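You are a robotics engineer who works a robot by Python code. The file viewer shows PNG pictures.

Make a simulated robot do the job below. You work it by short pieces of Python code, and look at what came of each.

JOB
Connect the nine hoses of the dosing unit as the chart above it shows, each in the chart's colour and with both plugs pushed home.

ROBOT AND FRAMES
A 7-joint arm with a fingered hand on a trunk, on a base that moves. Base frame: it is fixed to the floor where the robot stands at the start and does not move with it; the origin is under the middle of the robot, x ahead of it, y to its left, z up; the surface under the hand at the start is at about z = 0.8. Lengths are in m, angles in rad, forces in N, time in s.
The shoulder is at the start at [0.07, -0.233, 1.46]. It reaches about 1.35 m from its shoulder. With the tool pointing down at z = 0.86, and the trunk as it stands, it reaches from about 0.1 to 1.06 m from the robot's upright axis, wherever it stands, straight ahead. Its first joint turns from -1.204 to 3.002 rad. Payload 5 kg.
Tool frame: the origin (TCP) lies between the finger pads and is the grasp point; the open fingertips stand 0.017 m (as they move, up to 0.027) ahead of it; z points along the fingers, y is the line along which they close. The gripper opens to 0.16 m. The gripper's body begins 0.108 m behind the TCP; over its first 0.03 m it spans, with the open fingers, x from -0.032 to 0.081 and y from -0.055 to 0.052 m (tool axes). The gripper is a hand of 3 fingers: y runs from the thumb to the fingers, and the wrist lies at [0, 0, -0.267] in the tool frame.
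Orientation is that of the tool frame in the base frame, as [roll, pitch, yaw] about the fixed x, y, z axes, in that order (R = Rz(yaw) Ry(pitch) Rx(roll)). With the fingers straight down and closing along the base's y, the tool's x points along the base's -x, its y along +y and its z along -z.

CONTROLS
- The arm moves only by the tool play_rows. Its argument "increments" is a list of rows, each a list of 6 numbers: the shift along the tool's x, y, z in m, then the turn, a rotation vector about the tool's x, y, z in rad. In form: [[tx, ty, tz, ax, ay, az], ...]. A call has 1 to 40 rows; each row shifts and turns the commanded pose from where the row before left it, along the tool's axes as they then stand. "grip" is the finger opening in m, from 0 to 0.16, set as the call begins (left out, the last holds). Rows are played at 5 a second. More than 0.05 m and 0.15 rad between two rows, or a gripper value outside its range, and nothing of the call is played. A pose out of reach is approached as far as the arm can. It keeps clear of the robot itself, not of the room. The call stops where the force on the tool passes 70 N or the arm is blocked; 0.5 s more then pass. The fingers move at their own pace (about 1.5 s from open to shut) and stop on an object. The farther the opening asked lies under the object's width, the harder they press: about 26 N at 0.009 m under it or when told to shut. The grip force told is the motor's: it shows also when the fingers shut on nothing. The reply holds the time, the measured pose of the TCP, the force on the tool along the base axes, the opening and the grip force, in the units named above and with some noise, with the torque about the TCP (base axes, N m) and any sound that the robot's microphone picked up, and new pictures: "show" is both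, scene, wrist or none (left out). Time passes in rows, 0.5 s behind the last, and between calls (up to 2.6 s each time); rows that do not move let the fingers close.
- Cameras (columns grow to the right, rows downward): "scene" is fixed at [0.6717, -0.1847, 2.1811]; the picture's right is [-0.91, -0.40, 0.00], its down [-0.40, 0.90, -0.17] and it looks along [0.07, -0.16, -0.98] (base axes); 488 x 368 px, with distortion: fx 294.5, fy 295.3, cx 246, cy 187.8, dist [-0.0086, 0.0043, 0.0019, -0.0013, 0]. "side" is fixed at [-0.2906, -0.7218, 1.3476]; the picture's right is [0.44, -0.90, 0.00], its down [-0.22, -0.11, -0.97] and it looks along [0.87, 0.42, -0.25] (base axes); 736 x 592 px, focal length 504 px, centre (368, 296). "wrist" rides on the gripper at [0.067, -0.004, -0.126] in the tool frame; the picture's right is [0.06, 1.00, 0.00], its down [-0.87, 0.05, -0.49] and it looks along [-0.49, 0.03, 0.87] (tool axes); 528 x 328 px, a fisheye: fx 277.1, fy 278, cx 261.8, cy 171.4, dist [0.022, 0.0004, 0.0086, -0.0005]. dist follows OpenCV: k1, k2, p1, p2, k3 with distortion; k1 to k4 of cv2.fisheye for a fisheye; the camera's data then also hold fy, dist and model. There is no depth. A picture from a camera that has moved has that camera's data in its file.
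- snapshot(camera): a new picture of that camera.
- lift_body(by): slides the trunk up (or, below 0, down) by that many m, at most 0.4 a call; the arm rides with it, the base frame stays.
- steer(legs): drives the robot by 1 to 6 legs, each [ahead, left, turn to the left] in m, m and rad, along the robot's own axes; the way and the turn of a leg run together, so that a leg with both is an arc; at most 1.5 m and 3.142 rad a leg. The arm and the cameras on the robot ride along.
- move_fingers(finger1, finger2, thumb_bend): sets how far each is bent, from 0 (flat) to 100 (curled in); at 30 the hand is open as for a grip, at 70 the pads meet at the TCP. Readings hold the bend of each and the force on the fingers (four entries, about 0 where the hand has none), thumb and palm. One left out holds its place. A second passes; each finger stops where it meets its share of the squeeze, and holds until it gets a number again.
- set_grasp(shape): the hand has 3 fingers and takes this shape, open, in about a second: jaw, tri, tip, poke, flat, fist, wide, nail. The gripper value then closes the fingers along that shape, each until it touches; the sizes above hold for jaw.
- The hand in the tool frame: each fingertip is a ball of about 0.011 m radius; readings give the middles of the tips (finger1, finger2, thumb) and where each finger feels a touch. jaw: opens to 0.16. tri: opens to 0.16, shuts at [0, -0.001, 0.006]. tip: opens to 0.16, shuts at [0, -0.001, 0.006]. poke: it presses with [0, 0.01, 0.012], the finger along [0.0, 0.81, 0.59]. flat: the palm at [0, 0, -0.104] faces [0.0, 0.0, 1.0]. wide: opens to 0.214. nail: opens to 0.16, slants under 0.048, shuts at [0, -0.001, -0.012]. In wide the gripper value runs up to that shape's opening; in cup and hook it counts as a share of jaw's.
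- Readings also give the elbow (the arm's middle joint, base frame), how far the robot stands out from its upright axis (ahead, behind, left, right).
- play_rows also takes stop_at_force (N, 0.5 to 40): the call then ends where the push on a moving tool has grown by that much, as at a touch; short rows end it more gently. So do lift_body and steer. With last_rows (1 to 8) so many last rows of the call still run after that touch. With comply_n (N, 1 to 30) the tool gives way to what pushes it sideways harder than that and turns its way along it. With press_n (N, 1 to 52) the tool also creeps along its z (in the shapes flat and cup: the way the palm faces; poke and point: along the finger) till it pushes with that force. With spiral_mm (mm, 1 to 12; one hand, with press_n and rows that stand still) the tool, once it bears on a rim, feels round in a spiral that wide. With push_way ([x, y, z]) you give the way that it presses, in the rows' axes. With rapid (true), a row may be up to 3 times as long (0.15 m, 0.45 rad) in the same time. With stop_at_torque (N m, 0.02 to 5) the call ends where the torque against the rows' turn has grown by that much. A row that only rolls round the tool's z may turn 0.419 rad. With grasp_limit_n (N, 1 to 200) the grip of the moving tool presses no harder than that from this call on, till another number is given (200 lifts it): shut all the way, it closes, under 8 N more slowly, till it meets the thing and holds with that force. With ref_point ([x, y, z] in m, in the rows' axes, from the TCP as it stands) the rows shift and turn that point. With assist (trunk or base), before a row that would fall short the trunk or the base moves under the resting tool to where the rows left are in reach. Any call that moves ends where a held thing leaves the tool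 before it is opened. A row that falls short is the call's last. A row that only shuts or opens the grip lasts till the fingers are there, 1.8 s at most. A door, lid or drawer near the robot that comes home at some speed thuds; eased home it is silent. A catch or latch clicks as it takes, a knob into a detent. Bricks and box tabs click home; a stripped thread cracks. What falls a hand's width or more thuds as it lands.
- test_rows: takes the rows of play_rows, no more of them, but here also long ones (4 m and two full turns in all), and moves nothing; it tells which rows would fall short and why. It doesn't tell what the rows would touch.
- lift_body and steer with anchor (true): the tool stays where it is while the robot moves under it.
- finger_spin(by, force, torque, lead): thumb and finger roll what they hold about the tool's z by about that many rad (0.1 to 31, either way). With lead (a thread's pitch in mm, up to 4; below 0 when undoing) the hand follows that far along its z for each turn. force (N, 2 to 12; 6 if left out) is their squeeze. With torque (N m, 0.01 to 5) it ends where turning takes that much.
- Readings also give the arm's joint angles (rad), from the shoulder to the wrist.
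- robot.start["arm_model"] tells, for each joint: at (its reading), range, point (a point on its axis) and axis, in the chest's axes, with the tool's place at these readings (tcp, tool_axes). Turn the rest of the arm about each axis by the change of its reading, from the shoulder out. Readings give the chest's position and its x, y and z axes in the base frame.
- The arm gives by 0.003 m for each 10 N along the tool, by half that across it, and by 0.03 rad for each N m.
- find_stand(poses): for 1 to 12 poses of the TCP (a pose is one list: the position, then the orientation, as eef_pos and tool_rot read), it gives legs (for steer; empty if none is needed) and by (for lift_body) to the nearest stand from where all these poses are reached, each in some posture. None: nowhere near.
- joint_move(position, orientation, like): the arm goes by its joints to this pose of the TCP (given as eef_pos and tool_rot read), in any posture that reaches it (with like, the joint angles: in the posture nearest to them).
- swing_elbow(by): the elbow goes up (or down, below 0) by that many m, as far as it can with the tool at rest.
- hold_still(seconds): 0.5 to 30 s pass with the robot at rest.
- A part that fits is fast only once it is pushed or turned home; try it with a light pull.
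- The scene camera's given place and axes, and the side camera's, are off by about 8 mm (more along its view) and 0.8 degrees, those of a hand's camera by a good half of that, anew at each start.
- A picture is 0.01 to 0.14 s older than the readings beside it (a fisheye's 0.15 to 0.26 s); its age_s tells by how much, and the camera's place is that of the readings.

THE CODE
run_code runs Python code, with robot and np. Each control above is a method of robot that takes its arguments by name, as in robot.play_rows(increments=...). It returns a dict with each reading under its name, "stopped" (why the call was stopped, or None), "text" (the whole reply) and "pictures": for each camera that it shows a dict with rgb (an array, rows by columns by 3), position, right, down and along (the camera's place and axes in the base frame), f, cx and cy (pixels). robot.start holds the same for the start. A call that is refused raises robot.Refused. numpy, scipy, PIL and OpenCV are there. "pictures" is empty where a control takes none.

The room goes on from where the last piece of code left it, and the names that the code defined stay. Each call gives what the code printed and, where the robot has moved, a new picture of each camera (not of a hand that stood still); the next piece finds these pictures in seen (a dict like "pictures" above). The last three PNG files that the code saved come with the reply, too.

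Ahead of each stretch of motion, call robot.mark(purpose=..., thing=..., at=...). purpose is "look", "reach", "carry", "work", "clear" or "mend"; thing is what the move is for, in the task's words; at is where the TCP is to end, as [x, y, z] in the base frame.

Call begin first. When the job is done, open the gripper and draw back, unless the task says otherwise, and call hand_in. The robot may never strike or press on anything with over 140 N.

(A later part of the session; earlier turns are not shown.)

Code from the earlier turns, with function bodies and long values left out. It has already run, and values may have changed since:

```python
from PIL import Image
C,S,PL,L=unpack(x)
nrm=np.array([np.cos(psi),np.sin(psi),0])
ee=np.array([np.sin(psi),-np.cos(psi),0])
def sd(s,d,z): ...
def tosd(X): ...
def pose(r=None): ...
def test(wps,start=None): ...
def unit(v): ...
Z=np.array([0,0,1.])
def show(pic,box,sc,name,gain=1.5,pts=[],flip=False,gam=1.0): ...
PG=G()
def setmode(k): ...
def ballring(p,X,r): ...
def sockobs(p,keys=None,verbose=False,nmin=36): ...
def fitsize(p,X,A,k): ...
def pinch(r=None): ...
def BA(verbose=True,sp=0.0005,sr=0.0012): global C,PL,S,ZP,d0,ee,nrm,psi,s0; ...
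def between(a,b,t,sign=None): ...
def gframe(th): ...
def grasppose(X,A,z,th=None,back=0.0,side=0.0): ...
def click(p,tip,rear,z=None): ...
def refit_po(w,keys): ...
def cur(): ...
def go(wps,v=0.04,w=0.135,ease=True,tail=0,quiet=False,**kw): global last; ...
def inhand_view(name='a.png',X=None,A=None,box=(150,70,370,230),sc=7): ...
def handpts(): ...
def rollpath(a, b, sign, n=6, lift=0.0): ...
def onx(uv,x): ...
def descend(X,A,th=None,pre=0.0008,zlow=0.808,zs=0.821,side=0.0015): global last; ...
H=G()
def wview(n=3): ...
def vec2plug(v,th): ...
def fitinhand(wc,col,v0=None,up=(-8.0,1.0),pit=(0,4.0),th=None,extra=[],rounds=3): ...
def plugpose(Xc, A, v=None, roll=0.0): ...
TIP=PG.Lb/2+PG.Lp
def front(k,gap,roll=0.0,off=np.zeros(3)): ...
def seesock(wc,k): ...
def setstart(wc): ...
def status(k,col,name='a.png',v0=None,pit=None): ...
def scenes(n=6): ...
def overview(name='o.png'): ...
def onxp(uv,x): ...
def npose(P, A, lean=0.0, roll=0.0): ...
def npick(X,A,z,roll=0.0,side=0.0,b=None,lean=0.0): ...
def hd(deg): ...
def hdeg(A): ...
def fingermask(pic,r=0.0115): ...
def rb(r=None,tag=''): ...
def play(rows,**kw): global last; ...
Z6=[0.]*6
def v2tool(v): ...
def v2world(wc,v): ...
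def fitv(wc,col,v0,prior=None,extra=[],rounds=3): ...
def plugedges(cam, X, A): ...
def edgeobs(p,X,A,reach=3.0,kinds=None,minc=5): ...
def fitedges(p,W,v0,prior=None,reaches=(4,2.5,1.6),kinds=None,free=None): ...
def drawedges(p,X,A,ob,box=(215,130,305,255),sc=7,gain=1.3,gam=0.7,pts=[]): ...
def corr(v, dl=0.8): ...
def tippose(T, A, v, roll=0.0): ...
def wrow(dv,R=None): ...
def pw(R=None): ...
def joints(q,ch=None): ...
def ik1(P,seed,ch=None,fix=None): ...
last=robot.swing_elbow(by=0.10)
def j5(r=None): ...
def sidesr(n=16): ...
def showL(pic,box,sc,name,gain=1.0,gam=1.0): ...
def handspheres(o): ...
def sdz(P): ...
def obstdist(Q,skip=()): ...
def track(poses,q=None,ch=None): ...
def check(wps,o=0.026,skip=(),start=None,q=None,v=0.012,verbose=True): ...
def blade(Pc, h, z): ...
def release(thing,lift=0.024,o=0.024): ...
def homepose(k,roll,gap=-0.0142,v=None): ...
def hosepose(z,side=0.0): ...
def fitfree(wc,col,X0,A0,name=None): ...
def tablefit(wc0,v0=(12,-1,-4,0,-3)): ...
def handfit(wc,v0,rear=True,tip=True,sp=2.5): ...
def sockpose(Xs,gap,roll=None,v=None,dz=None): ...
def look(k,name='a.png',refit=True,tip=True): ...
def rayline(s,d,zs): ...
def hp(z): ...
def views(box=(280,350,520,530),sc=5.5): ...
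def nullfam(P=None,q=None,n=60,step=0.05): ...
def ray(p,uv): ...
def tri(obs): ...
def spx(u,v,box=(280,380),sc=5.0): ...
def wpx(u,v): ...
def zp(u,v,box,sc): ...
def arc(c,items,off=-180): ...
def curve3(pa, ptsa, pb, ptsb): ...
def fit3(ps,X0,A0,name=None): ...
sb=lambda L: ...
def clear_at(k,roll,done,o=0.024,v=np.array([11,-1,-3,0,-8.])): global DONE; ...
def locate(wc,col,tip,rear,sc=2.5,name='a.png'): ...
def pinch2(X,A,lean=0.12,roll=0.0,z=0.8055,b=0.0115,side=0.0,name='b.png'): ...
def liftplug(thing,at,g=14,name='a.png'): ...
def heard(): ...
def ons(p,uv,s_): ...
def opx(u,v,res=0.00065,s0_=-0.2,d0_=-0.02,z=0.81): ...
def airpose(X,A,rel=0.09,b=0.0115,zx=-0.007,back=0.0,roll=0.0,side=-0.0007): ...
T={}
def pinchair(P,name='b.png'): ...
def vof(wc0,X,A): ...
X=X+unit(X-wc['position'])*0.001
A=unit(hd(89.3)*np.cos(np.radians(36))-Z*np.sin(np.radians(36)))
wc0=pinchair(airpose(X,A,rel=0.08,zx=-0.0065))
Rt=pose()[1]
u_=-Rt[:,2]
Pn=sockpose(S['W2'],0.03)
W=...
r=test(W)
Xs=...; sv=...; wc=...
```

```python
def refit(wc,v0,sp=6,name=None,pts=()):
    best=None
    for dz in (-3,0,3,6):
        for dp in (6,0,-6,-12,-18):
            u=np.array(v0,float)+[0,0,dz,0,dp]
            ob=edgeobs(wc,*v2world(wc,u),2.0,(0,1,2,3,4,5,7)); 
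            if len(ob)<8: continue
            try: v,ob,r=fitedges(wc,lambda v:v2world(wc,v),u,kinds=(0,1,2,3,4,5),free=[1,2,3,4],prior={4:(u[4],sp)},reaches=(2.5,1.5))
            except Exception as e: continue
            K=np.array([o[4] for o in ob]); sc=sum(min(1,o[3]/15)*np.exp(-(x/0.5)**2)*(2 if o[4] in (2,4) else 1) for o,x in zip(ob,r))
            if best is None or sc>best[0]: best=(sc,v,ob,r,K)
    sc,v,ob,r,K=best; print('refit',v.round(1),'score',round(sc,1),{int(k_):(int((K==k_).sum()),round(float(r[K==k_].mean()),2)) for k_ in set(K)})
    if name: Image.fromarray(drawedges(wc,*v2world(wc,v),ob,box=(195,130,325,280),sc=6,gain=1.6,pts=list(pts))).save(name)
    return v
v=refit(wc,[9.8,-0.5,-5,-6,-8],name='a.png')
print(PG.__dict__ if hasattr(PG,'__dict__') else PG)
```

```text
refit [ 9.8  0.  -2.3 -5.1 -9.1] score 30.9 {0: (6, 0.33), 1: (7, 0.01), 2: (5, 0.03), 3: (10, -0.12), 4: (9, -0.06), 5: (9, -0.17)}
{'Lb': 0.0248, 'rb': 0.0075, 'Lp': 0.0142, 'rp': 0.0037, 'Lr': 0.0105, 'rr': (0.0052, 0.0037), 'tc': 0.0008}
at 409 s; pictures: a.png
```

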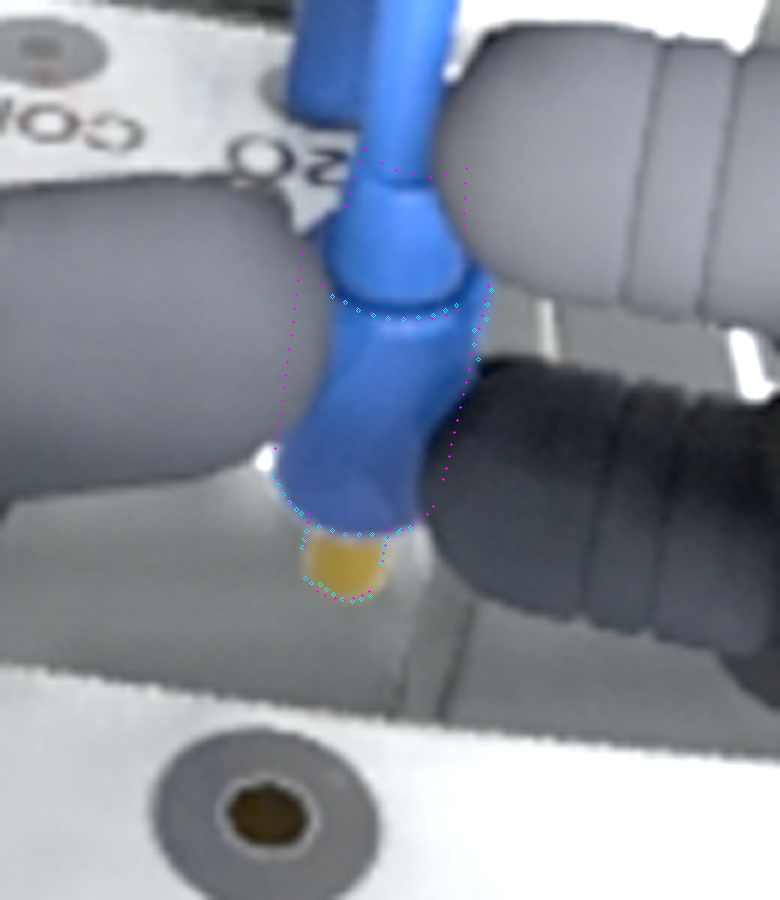

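```python
import inspect
print(H.__dict__ if hasattr(H,'__dict__') else H)
print(v, Xs, tosd(Xs))
```

```text
{'th': np.float64(0.4886921905584123), 'v': array([ 9.7951, -0.8397, -8.7114, -7.0985, -4.3298]), 'Xs': array([ 0.8275, -0.3045,  0.8842]), 'w0': {'position': array([ 0.6076, -0.1758,  0.9199]), 'right': array([-0.8738, -0.4863, -0.002 ]), 'down': array([-0.4236,  0.7591,  0.4942]), 'along': array([-0.2388,  0.4327, -0.8693]), 'f': np.float64(276.9108694168574), 'cx': np.float64(261.91876874141815), 'cy': np.float64(171.13066369946267), 'fy': np.float64(277.81025513492006), 'dist': array([ 0.022 ,  0.0004,  0.0086, -0.0005]), 'model': 'fisheye', 'age_s': 0.229, 'rgb': array([[[176.6667, 179.3333, 179.    ],
        [176.3333, 179.    , 178.6667],
        [177.    , 179.3333, 179.    ],
        ...,
        [ 80.3333,  80.6667,  80.6667],
        [ 91.6667,  92.3333,  92.3333],
        [ 99.    ,  99.3333, 100.    ]],

       [[176.6667, 179.3333, 179.    ],
        [176.6667, 179.6667, 178.6667],
        [176.3333, 178.6667, 178.    ],
        ...,
        [ 85.    ,  84.6667,  85.3333],
        [ 96.3333,  96.    ,  97.    ],
        [104.6667, 104.3333, 105.    ]],

       [[176.3333, 180.    , 179.3333],
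        [176.6667, 179.3333, 178.6667],
        [176.6667, 179.3333, 179.    ],
        ...,
        [ 93.    ,  92.3333,  93.    ],
        [101.    , 100.6667, 101.6667],
        [108.6667, 108.6667, 109.3333]],

       ...,

       [[136.    , 139.3333, 137.    ],
        [136.3333, 139.3333, 136.6667],
        [138.3333, 141.    , 138.3333],
        ...,
        [ 28.3333,  25.    ,  22.6667],
        [ 30.    ,  26.6667,  23.3333],
        [ 30.3333,  26.6667,  24.    ]],

       [[135.3333, 138.6667, 136.3333],
        [136.6667, 140.    , 137.3333],
        [137.    , 140.6667, 137.6667],
        ...,
        [ 27.    ,  24.3333,  21.3333],
        [ 29.    ,  26.3333,  22.6667],
        [ 31.    ,  27.6667,  24.    ]],

       [[136.6667, 140.3333, 137.6667],
        [136.6667, 140.3333, 137.3333],
        [137.3333, 141.    , 138.    ],
        ...,
        [ 27.3333,  24.3333,  22.    ],
        [ 28.6667,  26.    ,  22.6667],
        [ 30.6667,  27.3333,  23.6667]]], shape=(328, 528, 3)), 'pos_all': array([[ 0.6095, -0.1748,  0.9281],
       [ 0.6095, -0.1748,  0.9281],
       [ 0.6095, -0.1748,  0.9281]]), 'pose': (array([ 0.5764, -0.1155,  0.8013]), array([[ 0.433 , -0.9014, -0.001 ],
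       [-0.9014, -0.433 ,  0.0006],
       [-0.001 ,  0.0006, -1.    ]])), 'tips': array([[ 0.0148,  0.0079, -0.0123],
       [-0.0151,  0.0126, -0.0116],
       [-0.0002, -0.0191, -0.0126]]), 'name': 'tmp', 'tool': (array([ 0.5766, -0.116 ,  0.8021]), array([[ 0.435 , -0.9004,  0.0006],
       [-0.9004, -0.435 ,  0.0017],
       [-0.0013, -0.0013, -1.    ]])), 'excl': array([[False, False, False, ..., False, False, False],
       [False, False, False, ..., False, False, False],
       [False, False, False, ..., False, False, False],
       ...,
       [False, False, False, ..., False, False, False],
       [False, False, False, ..., False, False, False],
       [False, False, False, ..., False, False, False]], shape=(328, 528))}, 'home': {'position': array([ 0.7251, -0.2635,  0.9882]), 'right': array([ 0.3238,  0.9461, -0.0032]), 'down': array([ 0.7367, -0.25  ,  0.6283]), 'along': array([ 0.5937, -0.2058, -0.7779]), 'f': np.float64(276.9108694168574), 'cx': np.float64(261.91876874141815), 'cy': np.float64(171.13066369946267), 'fy': np.float64(277.81025513492006), 'dist': array([ 0.022 ,  0.0004,  0.0086, -0.0005]), 'model': 'fisheye', 'age_s': 0.227, 'rgb': array([[[ 44.3333,  44.3333,  46.3333],
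        [ 30.    ,  30.6667,  32.    ],
        [ 22.    ,  22.6667,  24.    ],
        ...,
        [157.6667, 159.6667, 161.    ],
        [158.3333, 160.    , 161.3333],
        [158.3333, 159.3333, 161.3333]],

       [[ 39.    ,  39.    ,  41.3333],
        [ 27.    ,  27.    ,  29.    ],
        [ 20.6667,  21.3333,  22.3333],
        ...,
        [157.    , 158.6667, 159.6667],
        [158.    , 160.    , 161.    ],
        [159.    , 160.    , 161.6667]],

       [[ 34.3333,  33.6667,  35.6667],
        [ 24.6667,  25.3333,  26.6667],
        [ 20.    ,  21.    ,  21.6667],
        ...,
        [157.    , 159.3333, 159.6667],
        [154.    , 155.6667, 157.    ],
        [154.    , 155.    , 156.6667]],

       ...,

       [[ 59.    ,  63.6667,  65.6667],
        [ 60.3333,  64.    ,  66.    ],
        [ 59.3333,  63.6667,  65.3333],
        ...,
        [108.6667,  91.    ,  93.6667],
        [119.    , 112.6667, 117.6667],
        [115.3333, 116.6667, 122.6667]],

       [[ 59.6667,  63.6667,  66.    ],
        [ 60.    ,  64.6667,  66.3333],
        [ 59.3333,  63.    ,  65.3333],
        ...,
        [ 92.3333,  89.    ,  92.3333],
        [103.6667, 106.3333, 111.    ],
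        [109.    , 115.    , 121.    ]],

       [[ 60.    ,  63.3333,  66.3333],
        [ 59.3333,  63.    ,  65.6667],
        [ 59.3333,  63.6667,  65.6667],
        ...,
        [ 86.    ,  88.3333,  91.3333],
        [ 92.    ,  97.3333, 101.    ],
        [104.6667, 112.3333, 117.3333]]], shape=(328, 528, 3)), 'pos_all': array([[ 0.7232, -0.2651,  0.9963],
       [ 0.7232, -0.2651,  0.9963],
       [ 0.7232, -0.2651,  0.9963]]), 'pose': (array([ 0.8041, -0.2935,  0.8833]), array([[-0.9138,  0.3759,  0.1541],
       [ 0.372 ,  0.9266, -0.0545],
       [-0.1633,  0.0075, -0.9866]])), 'tips': array([[ 0.0152,  0.0075, -0.0098],
       [-0.0148,  0.012 , -0.0114],
       [-0.0004, -0.018 , -0.0121]]), 'name': 'tmp', 'tool': (array([ 0.8054, -0.2932,  0.8828]), array([[-0.9134,  0.3771,  0.1534],
       [ 0.3731,  0.9261, -0.0551],
       [-0.1628,  0.0069, -0.9866]])), 'excl': array([[False, False, False, ..., False, False, False],
       [False, False, False, ..., False, False, False],
       [False, False, False, ..., False, False, False],
       ...,
       [False, False, False, ..., False, False, False],
       [False, False, False, ..., False, False, False],
       [False, False, False, ..., False, False, False]], shape=(328, 528))}, 'col': 'G', 'roll': 0.0, 'dz': 0.0}
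[ 9.8     0.03   -2.3301 -5.1358 -9.1477] [ 0.8084 -0.3516  1.1707] [0.1604 0.0002 1.1707]
at 409 s; pictures: none, as the robot has not moved
```

```python
H.v=v.copy()
wc=wview(); v=refit(wc,H.v,name='a.png',pts=[Xs])
show(wc,(0,0,528,328),2.5,'b.png',1.2,gam=0.8)
sv=sidesr(6); showL(sv,(280,200,520,400),5,'c.png',1.5,0.85)
Xp,Ap=v2world(wc,v); print('tip-ring',((tosd(Xp+Ap*TIP)-tosd(Xs))*1000).round(1),'dir',np.degrees([Ap@ee,Ap[2]]).round(1))
print(last['text'])
```

```text
refit [ 9.8  0.2 -2.4 -5.4 -9.2] score 29.1 {0: (7, 0.34), 1: (7, 0.05), 2: (5, -0.05), 3: (10, -0.18), 4: (9, -0.06), 5: (9, -0.51)}
tip-ring [-2.3 30.6 -7.6] dir [-2.1 -2.8]
time: 409.2
eef_pos: [0.7467, -0.3274, 1.1616]
tool_rot: [-3.136, 0.107, 2.901]
wrist_force: [-0.5, -0.1, -0.1]
mean force: [0.2, 0.12, -0.52]
moment: [0.03, -0.05, -0.01]
opening: 0.0056
finger_force: 12.0
shape: nail
bend: [74.0, 73.0, 59.0]
finger forces: [2.5, 6.4, 0.0, 0.0, 9.1, 0.0]
fingertips: [[0.0152, 0.0127, -0.0116], [-0.0152, 0.0132, -0.0108], [-0.0001, -0.0172, -0.013]]
touch: [[0.0122, 0.0037, -0.0091], [-0.0119, 0.0065, -0.0047], [-0.0034, -0.0083, -0.0062]]
joint angles: [1.859, 1.018, -2.033, 1.653, -1.276, 0.04, 0.866]
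elbow: [0.3357, -0.501, 1.617]
joints allow a turn about the tool's z of: [2.094, -3.84]
trunk travel left (down, up): [-0.931, 0.009]
robot x, y, heading: [-0.051, 0.1935, 0.0]
stands out: [0.839, 0.28, 0.28, 0.796]
chest position: [-0.0441, 0.1817, 1.5393]
chest axes: [[1.0, -0.0004, -0.0043], [0.0004, 1.0, 0.0056], [0.0043, -0.0056, 1.0]]
at 409 s; pictures: a.png, b.png, c.png
```

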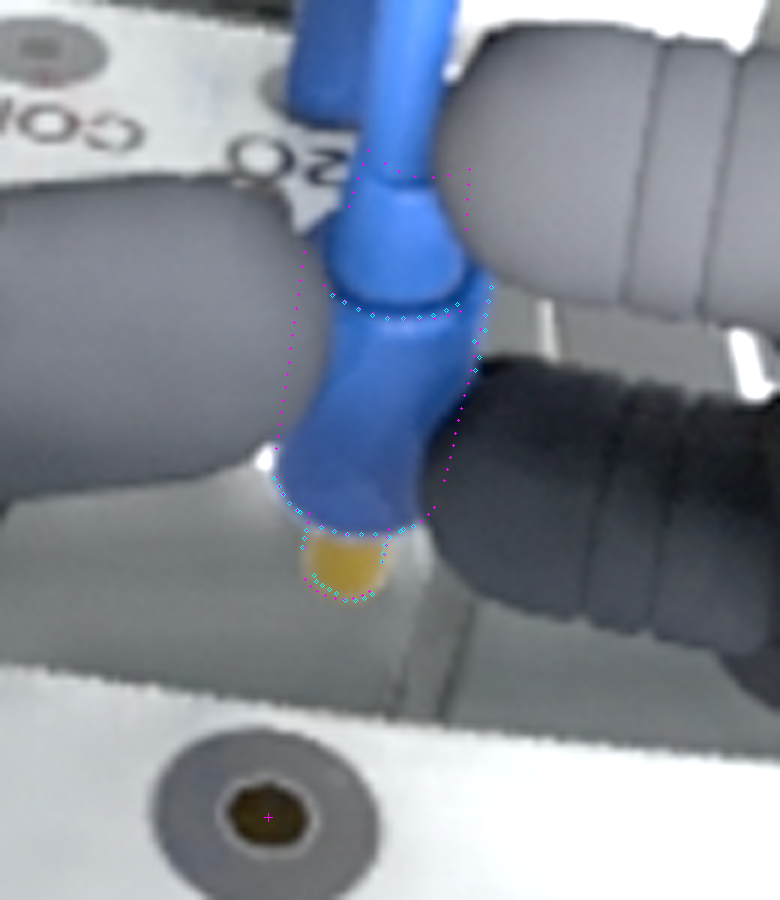

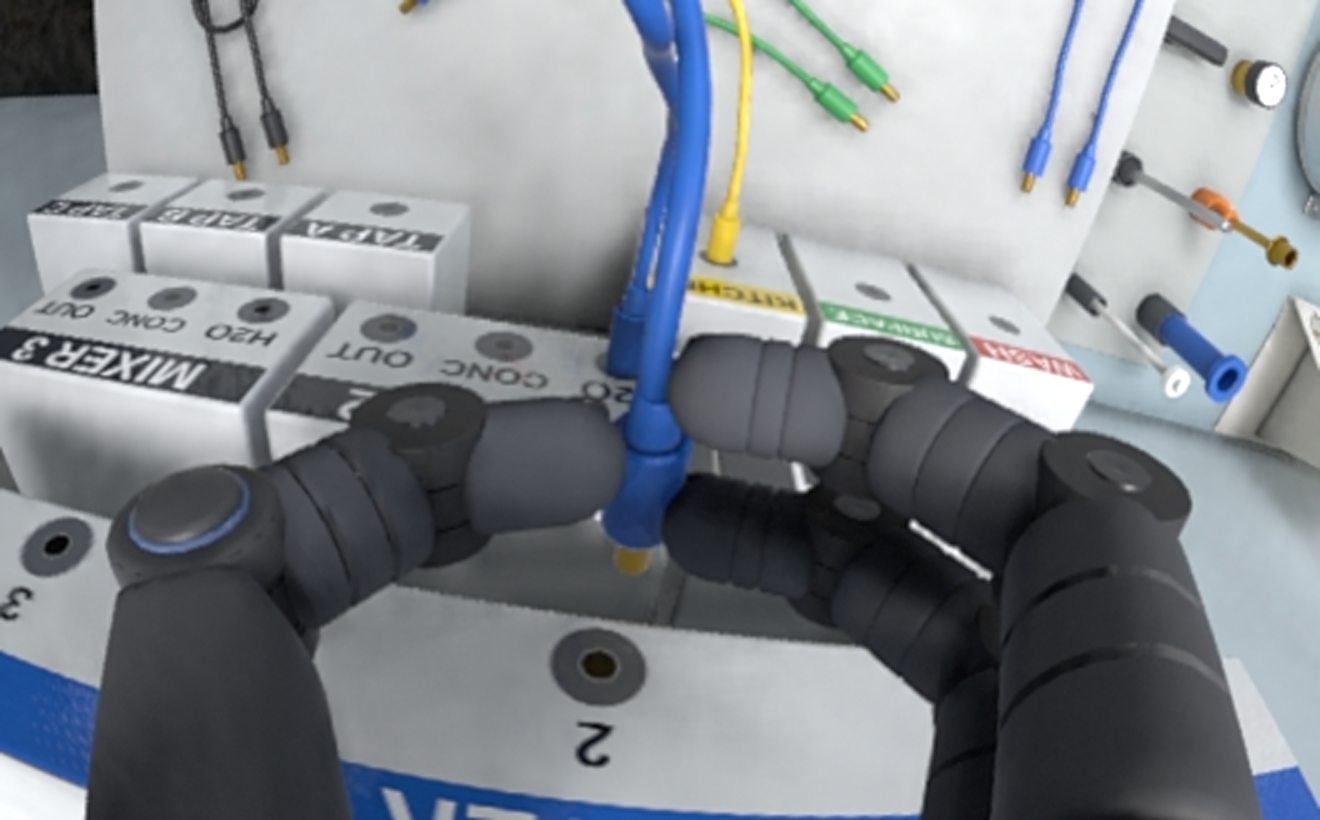

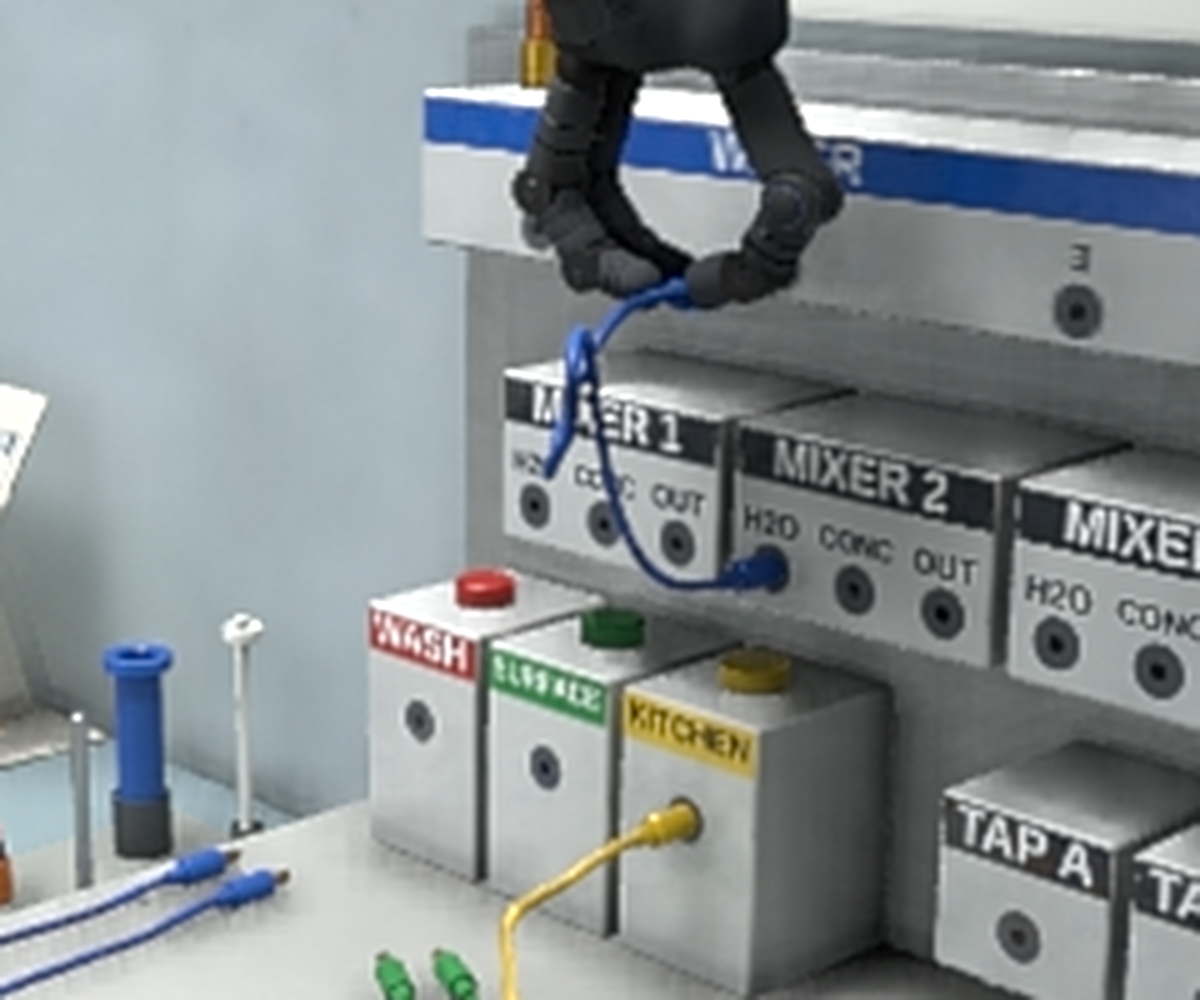

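```python
H.v=v.copy(); setstart(wc)
def lospose(Xs,t,v=None):
    # pose with the pin's tip t short of the hole along the wrist camera's line of sight; also that line's direction
    v=H.v if v is None else v; P=sockpose(Xs,0.0,v=v,dz=0.0); x_,a_=v2tool(v)
    cam_t=wc['tool'][1].T@(wc['position']-wc['tool'][0]); u=P[1]@unit(x_+a_*TIP-cam_t)
    return (P[0]-u*t,P[1]),u
P,u=lospose(Xs,0.006); print(u@nrm,u[2],u@ee)
robot.mark(purpose='carry',thing='blue hose plug to WATER 2',at=[float(x) for x in P[0]])
go([P],v=0.012,tail=3)
wc,v,Xs=look('W2')
```

```text
0.762193549898304 -0.6436447554503244 -0.06915505241639221
 t 410.6 tcp [0.1609 0.0391 1.1715] F(s,in,z) [-0.1 -0.1 -0.6] ff [2.4, 6.5, 9.1] open 0.0056 tips [[15.2, 12.7, -11.6], [-15.2, 13.2, -10.8], [-0.1, -17.2, -13.0]]
  > touch: [[0.0119, 0.0044, -0.0088], [-0.0125, 0.0055, -0.0041], [-0.0038, -0.0085, -0.0062]]
in hand v [ 9.8 -0.2 -2.7 -6.5 -8.7] res {0: 0.24, 1: -0.08, 2: 0.61, 3: -0.37, 4: 0.28, 5: -0.35, 7: 0.56}
ring None tip-ring [0.6 3.1 4. ] dir [1.3 0.5] j5 [0.167 0.099 1.527] q [ 1.86  1.02 -2.02  1.62 -1.25  0.01  0.88]
at 411 s; pictures: scene, wrist, side, a.png
```

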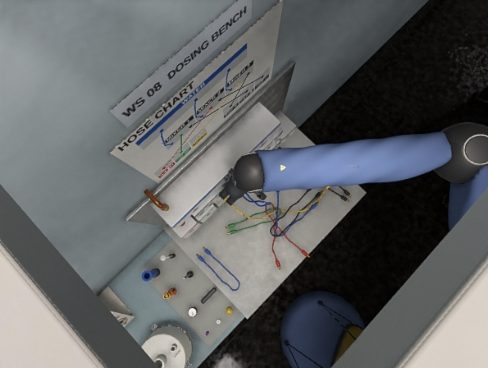

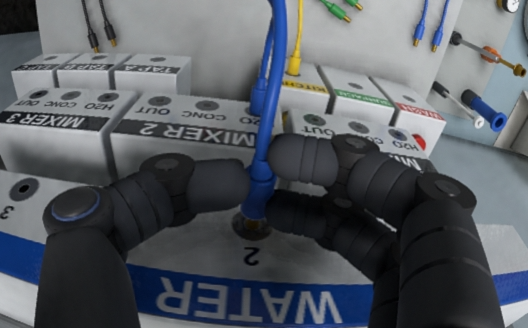

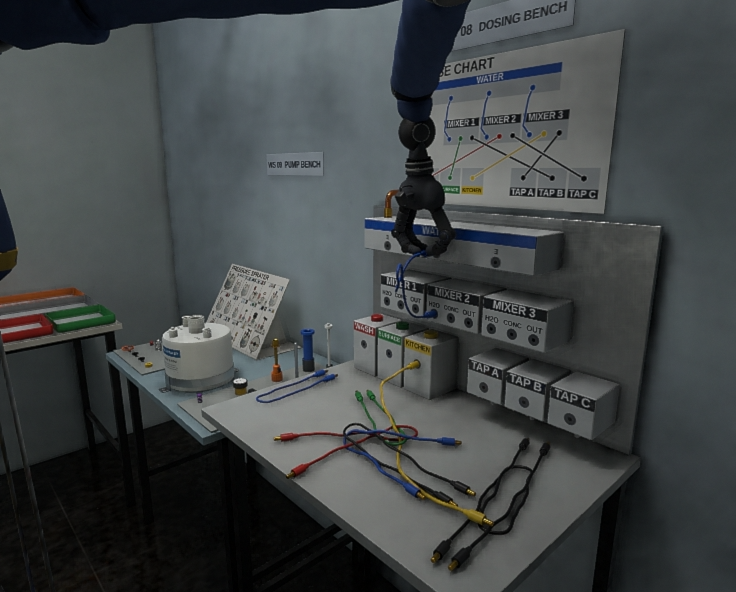

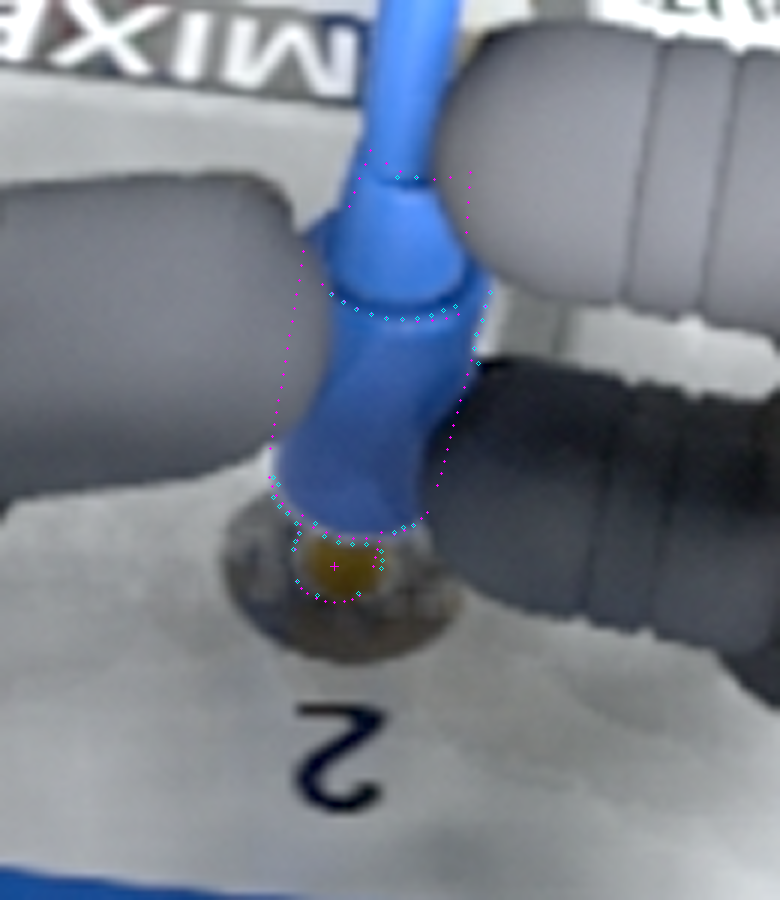

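```python
robot.mark(purpose='work',thing='blue hose plug into WATER 2',at=[float(x) for x in sd(0.16,0.021,1.168)])
play([wrow(u*0.001)]*4+[wrow(u*0.0006)]*9,stop_at_force=1.5)
print(last['stopped']); play([Z6]*2)
wc=wview(); show(wc,(195,130,325,280),6,'a.png',1.6,gam=0.7)
```

```text
t 413.4 tcp [0.1595 0.0334 1.1656] F(s,in,z) [-0.6  0.4  0.5] ff [3.6, 7.5, 9.9] open 0.0052 tips [[15.2, 12.7, -11.6], [-15.2, 13.2, -10.8], [-0.1, -17.2, -13.0]]
  > touch: [[0.0101, 0.0041, -0.0041], [-0.0121, 0.0055, -0.0045], [-0.0046, -0.0077, -0.0033]]
  > stopped in row 11: the force on the tool changed by as much as was asked; the commanded pose now lies on the row's line, as far along as the tool got
stopped in row 11: the force on the tool changed by as much as was asked; the commanded pose now lies on the row's line, as far along as the tool got
 t 413.8 tcp [0.1595 0.0335 1.1656] F(s,in,z) [ 0.5  0.6 -0.3] ff [3.5, 7.7, 9.8] open 0.0052 tips [[15.2, 12.7, -11.6], [-15.2, 13.2, -10.8], [-0.1, -17.2, -13.0]]
  > touch: [[0.0095, 0.0036, -0.004], [-0.012, 0.0059, -0.0038], [-0.0057, -0.0077, -0.0033]]
at 414 s; pictures: scene, wrist, side, a.png
```

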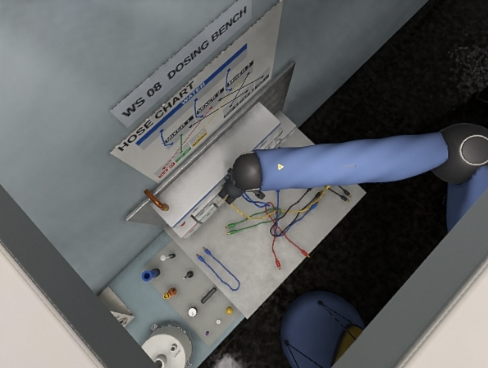

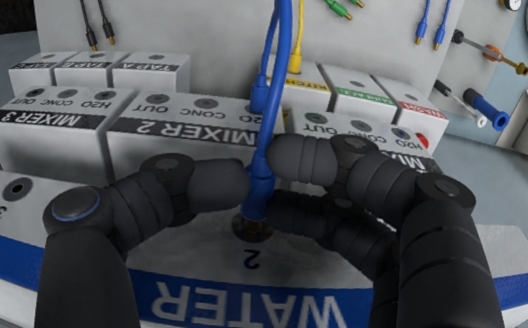

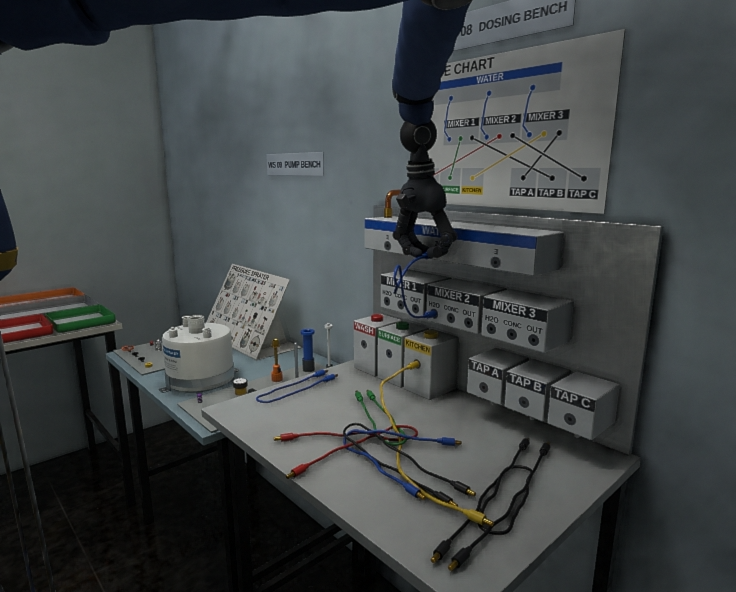

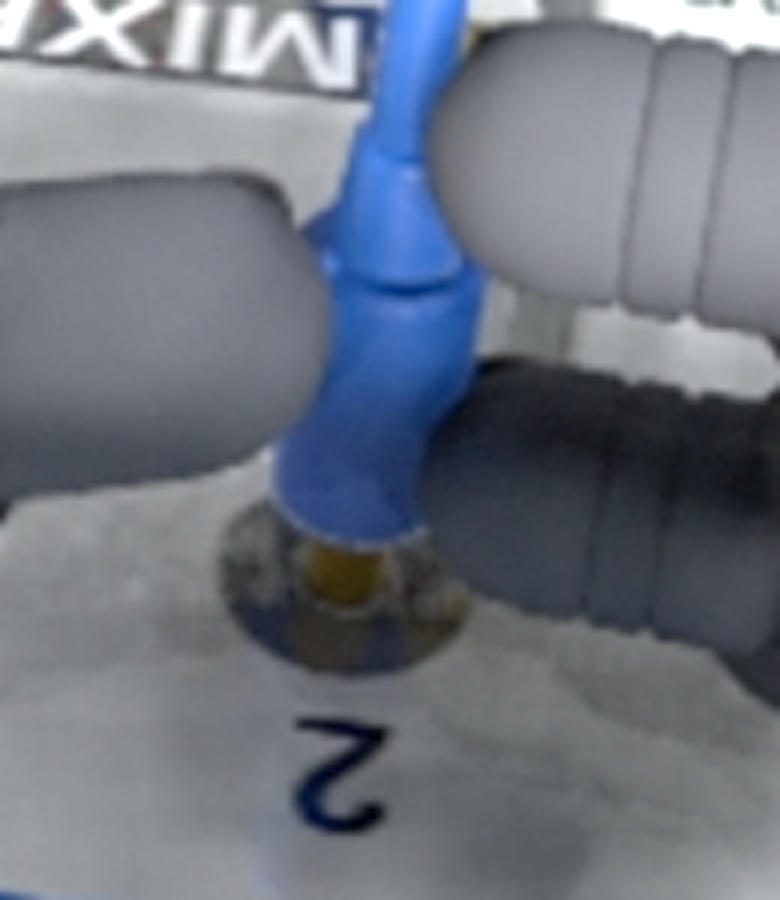

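```python
v2=refit(wc,H.v+np.array([0,0,0,0,12]),name='a.png',pts=[Xs])
Xp,Ap=v2world(wc,v2); print('tip-ring',((tosd(Xp+Ap*TIP)-tosd(Xs))*1000).round(1),'dir',np.degrees([Ap@ee,Ap[2]]).round(1))
for dv in (0,1,2,3):
    v3=refit(wc,v2+np.array([dv,0,0,0,0])); Xp,Ap=v2world(wc,v3); print('tip-ring',((tosd(Xp+Ap*TIP)-tosd(Xs))*1000).round(1),'dir',np.degrees([Ap@ee,Ap[2]]).round(1))
```

```text
refit [ 9.8 -0.  -3.4 -5.4  0.4] score 21.2 {0: (8, 0.07), 1: (7, -0.02), 2: (5, 0.08), 3: (8, 0.01), 4: (3, -0.1)}
tip-ring [-0.1 -0.2  4.7] dir [0.3 9.6]
refit [ 9.8  0.  -3.2 -5.6  5. ] score 19.2 {0: (8, 0.04), 1: (7, -0.07), 2: (5, 0.19), 3: (10, -0.4), 4: (2, 0.05)}
tip-ring [-0.   0.2  6.5] dir [ 0.6 14.1]
refit [10.8 -0.  -2.2 -5.9  1.1] score 20.4 {0: (8, 0.25), 1: (7, 0.01), 2: (5, 0.08), 3: (8, -0.1), 4: (4, -0.16)}
tip-ring [ 0.  -1.3  3.9] dir [ 0.8 10.3]
refit [11.8 -0.  -0.9 -6.6  1.7] score 19.6 {0: (8, 0.21), 1: (7, -0.23), 2: (5, 0.12), 3: (8, -0.18), 4: (5, -0.63), 5: (1, -2.42)}
tip-ring [ 0.2 -2.4  3.1] dir [ 1.6 10.9]
refit [12.8  0.   0.3 -7.1  2.9] score 20.7 {0: (9, 0.17), 1: (7, -0.0), 2: (5, 0.11), 3: (8, -0.16), 4: (4, -0.62)}
tip-ring [ 0.3 -3.5  2.6] dir [ 2. 12.]
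at 414 s; pictures: a.png
```

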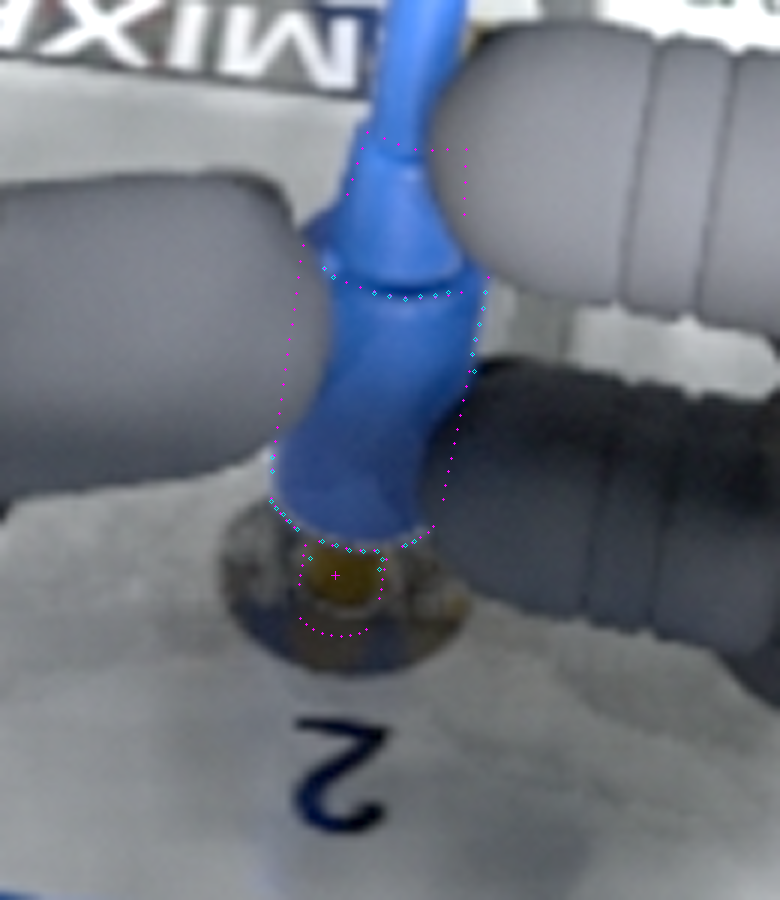

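```python
play([wrow(Z*0.001+nrm*0.0002)]*3+[Z6]*4,press_n=5,push_way=pw())
print(heard()); wc=wview(); show(wc,(195,130,325,280),6,'a.png',1.6,gam=0.7)
```

```text
t 415.4 tcp [0.1621 0.0329 1.1675] F(s,in,z) [ 0.7 -3.6 -2.9] ff [4.8, 5.3, 9.9] open 0.0052 tips [[15.1, 11.3, -12.0], [-15.2, 13.2, -10.8], [-0.1, -17.2, -13.0]]
  > touch: [[0.0099, 0.004, -0.0047], [-0.0133, 0.0057, -0.0038], [-0.0059, -0.0094, -0.0031]]
[]
at 415 s; pictures: scene, wrist, side, a.png
```

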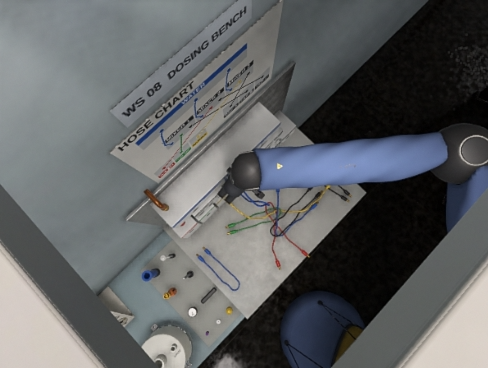

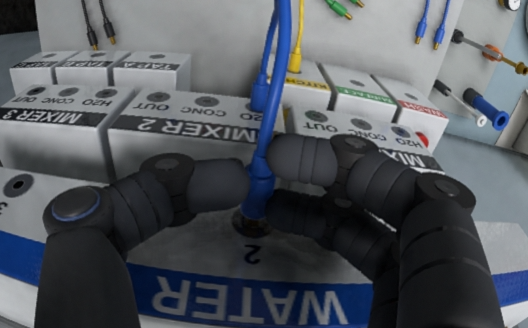

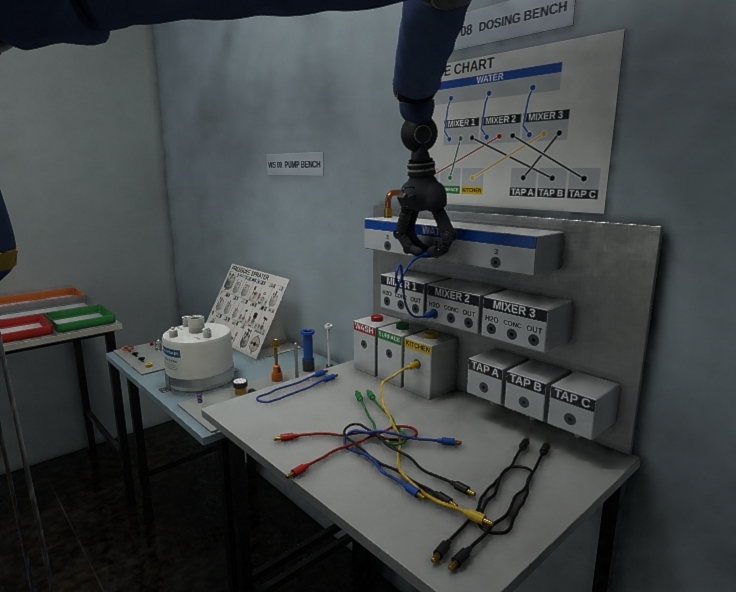

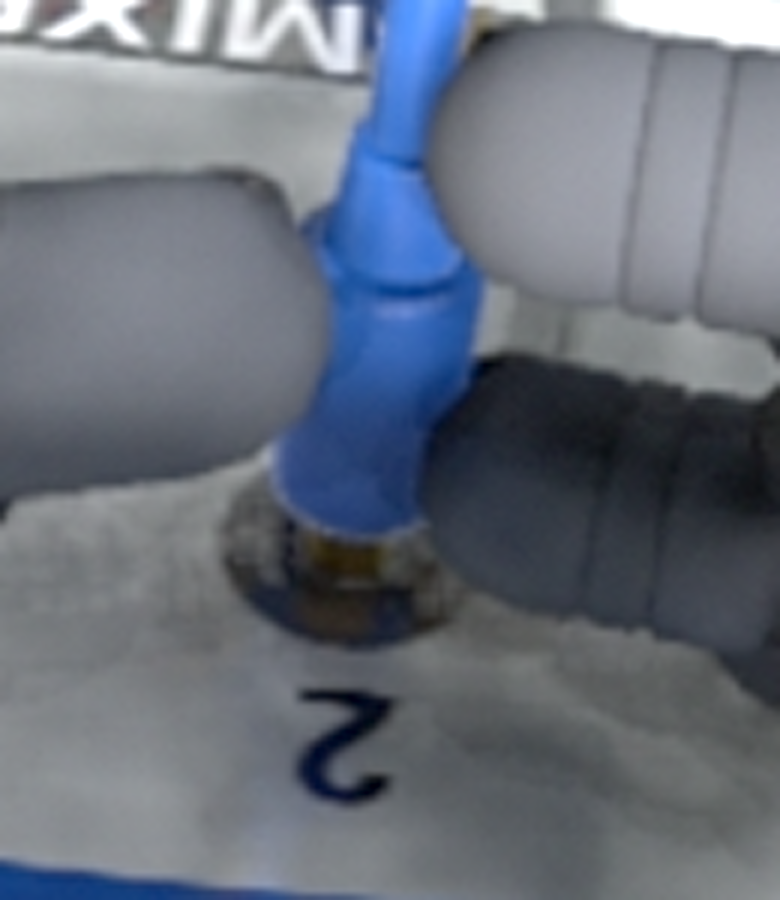

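```python
play([wrow(-Z*0.0005)]+[Z6]*7,press_n=10,push_way=pw(),grip=0.0,grasp_limit_n=14)
print(heard()); wc=wview(); show(wc,(195,130,325,280),6,'a.png',1.6,gam=0.7)
```

```text
t 417.2 tcp [0.1614 0.0283 1.1673] F(s,in,z) [-0.3 -4.8 -1.7] ff [5.2, 7.7, 11.8] open 0.0044 tips [[15.1, 11.3, -12.0], [-15.2, 13.2, -10.8], [-0.1, -17.2, -13.0]]
  > touch: [[0.0107, 0.0039, -0.0049], [-0.0138, 0.0058, -0.003], [-0.0049, -0.0083, -0.0027]]
[]
at 417 s; pictures: scene, wrist, side, a.png
```

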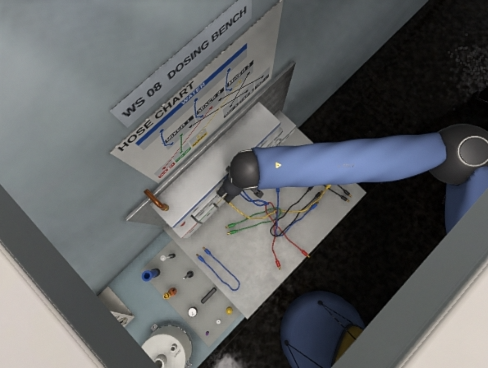

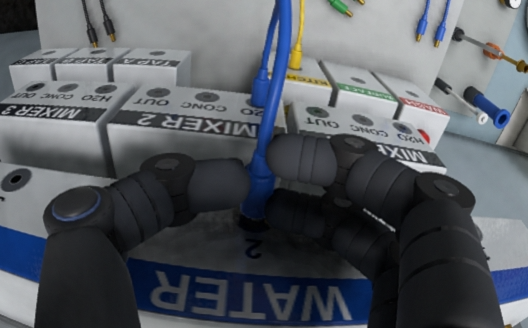

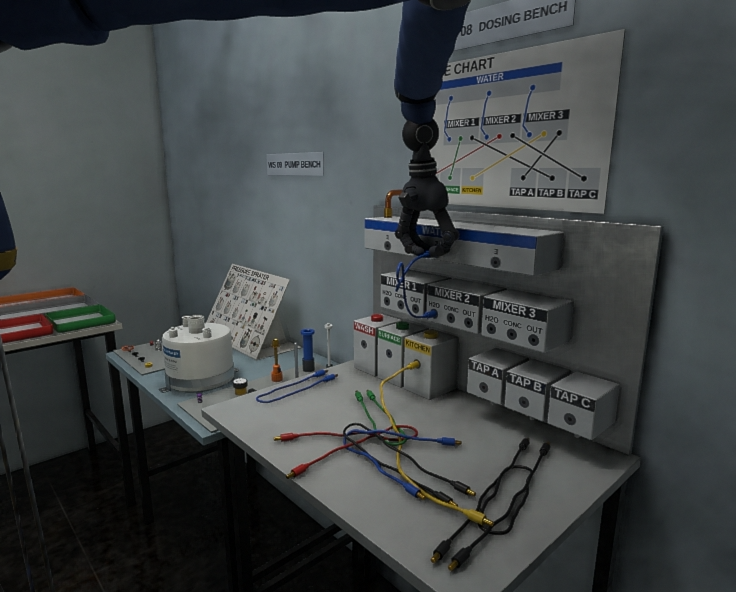

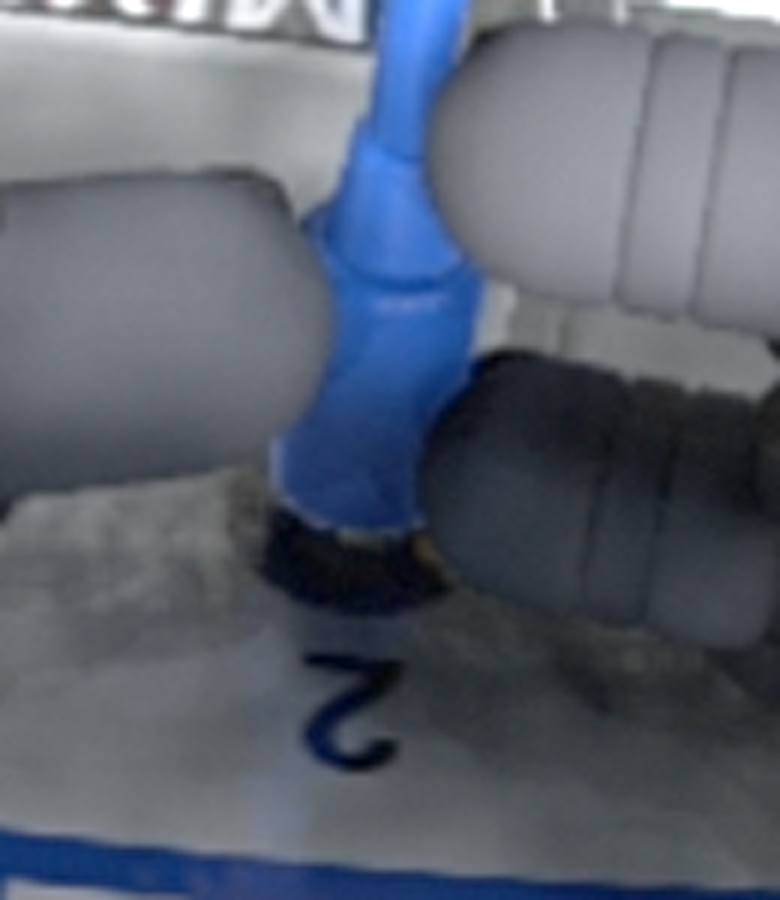

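```python
play([Z6]*12,press_n=13,push_way=pw(),grip=0.0,grasp_limit_n=18)
print(heard()); wc=wview(); show(wc,(195,130,325,280),6,'a.png',1.6,gam=0.7)
```

```text
t 419.8 tcp [0.1605 0.0266 1.1672] F(s,in,z) [ -0.7 -11.6  -1.6] ff [8.3, 11.2, 16.4] open 0.0037 tips [[15.1, 11.3, -12.0], [-15.2, 13.2, -10.8], [0.1, -15.8, -12.7]]
  > touch: [[0.0107, 0.0038, -0.0057], [-0.0138, 0.0063, -0.0026], [-0.0057, -0.008, -0.0038]]
[]
at 420 s; pictures: scene, wrist, side, a.png
```

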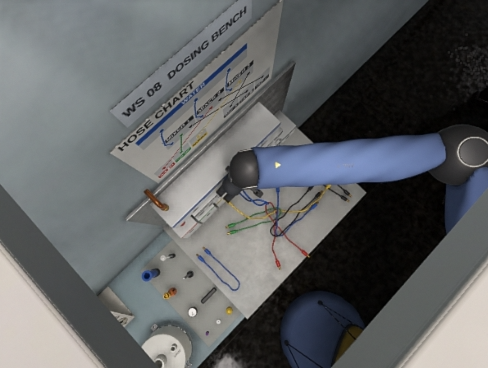

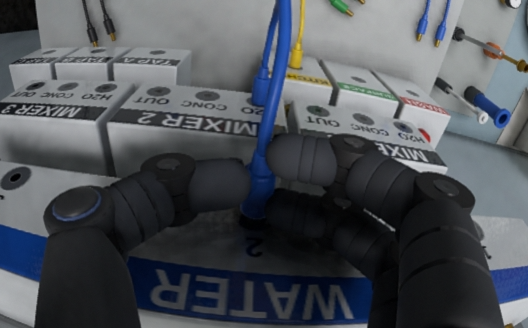

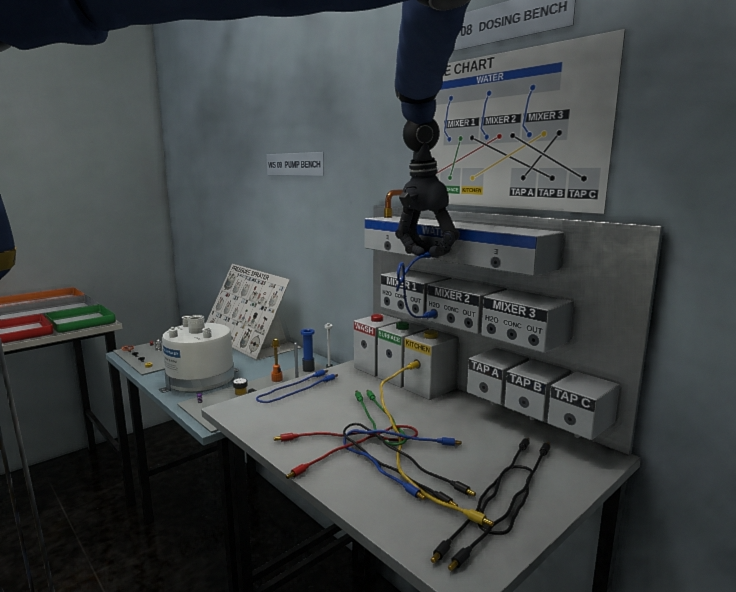

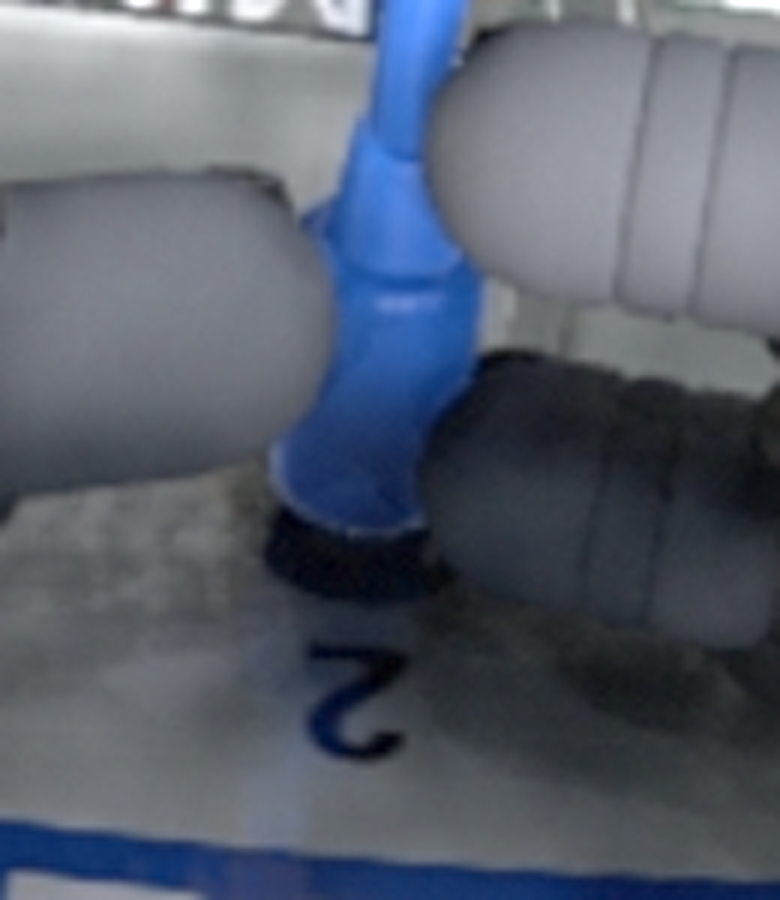

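```python
play([Z6]*10,press_n=16,push_way=pw(),grip=0.0,grasp_limit_n=20)
print(heard()); wc=wview(); show(wc,(195,130,325,280),6,'a.png',1.6,gam=0.7)
```

```text
t 422.0 tcp [0.1612 0.0223 1.1674] F(s,in,z) [ -0.4 -12.   -1.2] ff [9.5, 11.4, 18.7] open 0.0037 tips [[15.1, 11.3, -12.0], [-15.2, 13.2, -10.8], [0.1, -15.8, -12.7]]
  > touch: [[0.0108, 0.0038, -0.0054], [-0.0142, 0.006, -0.0021], [-0.0046, -0.0085, -0.0024]]
  > heard: snap
['heard: snap']
at 422 s; pictures: scene, wrist, side, a.png
```

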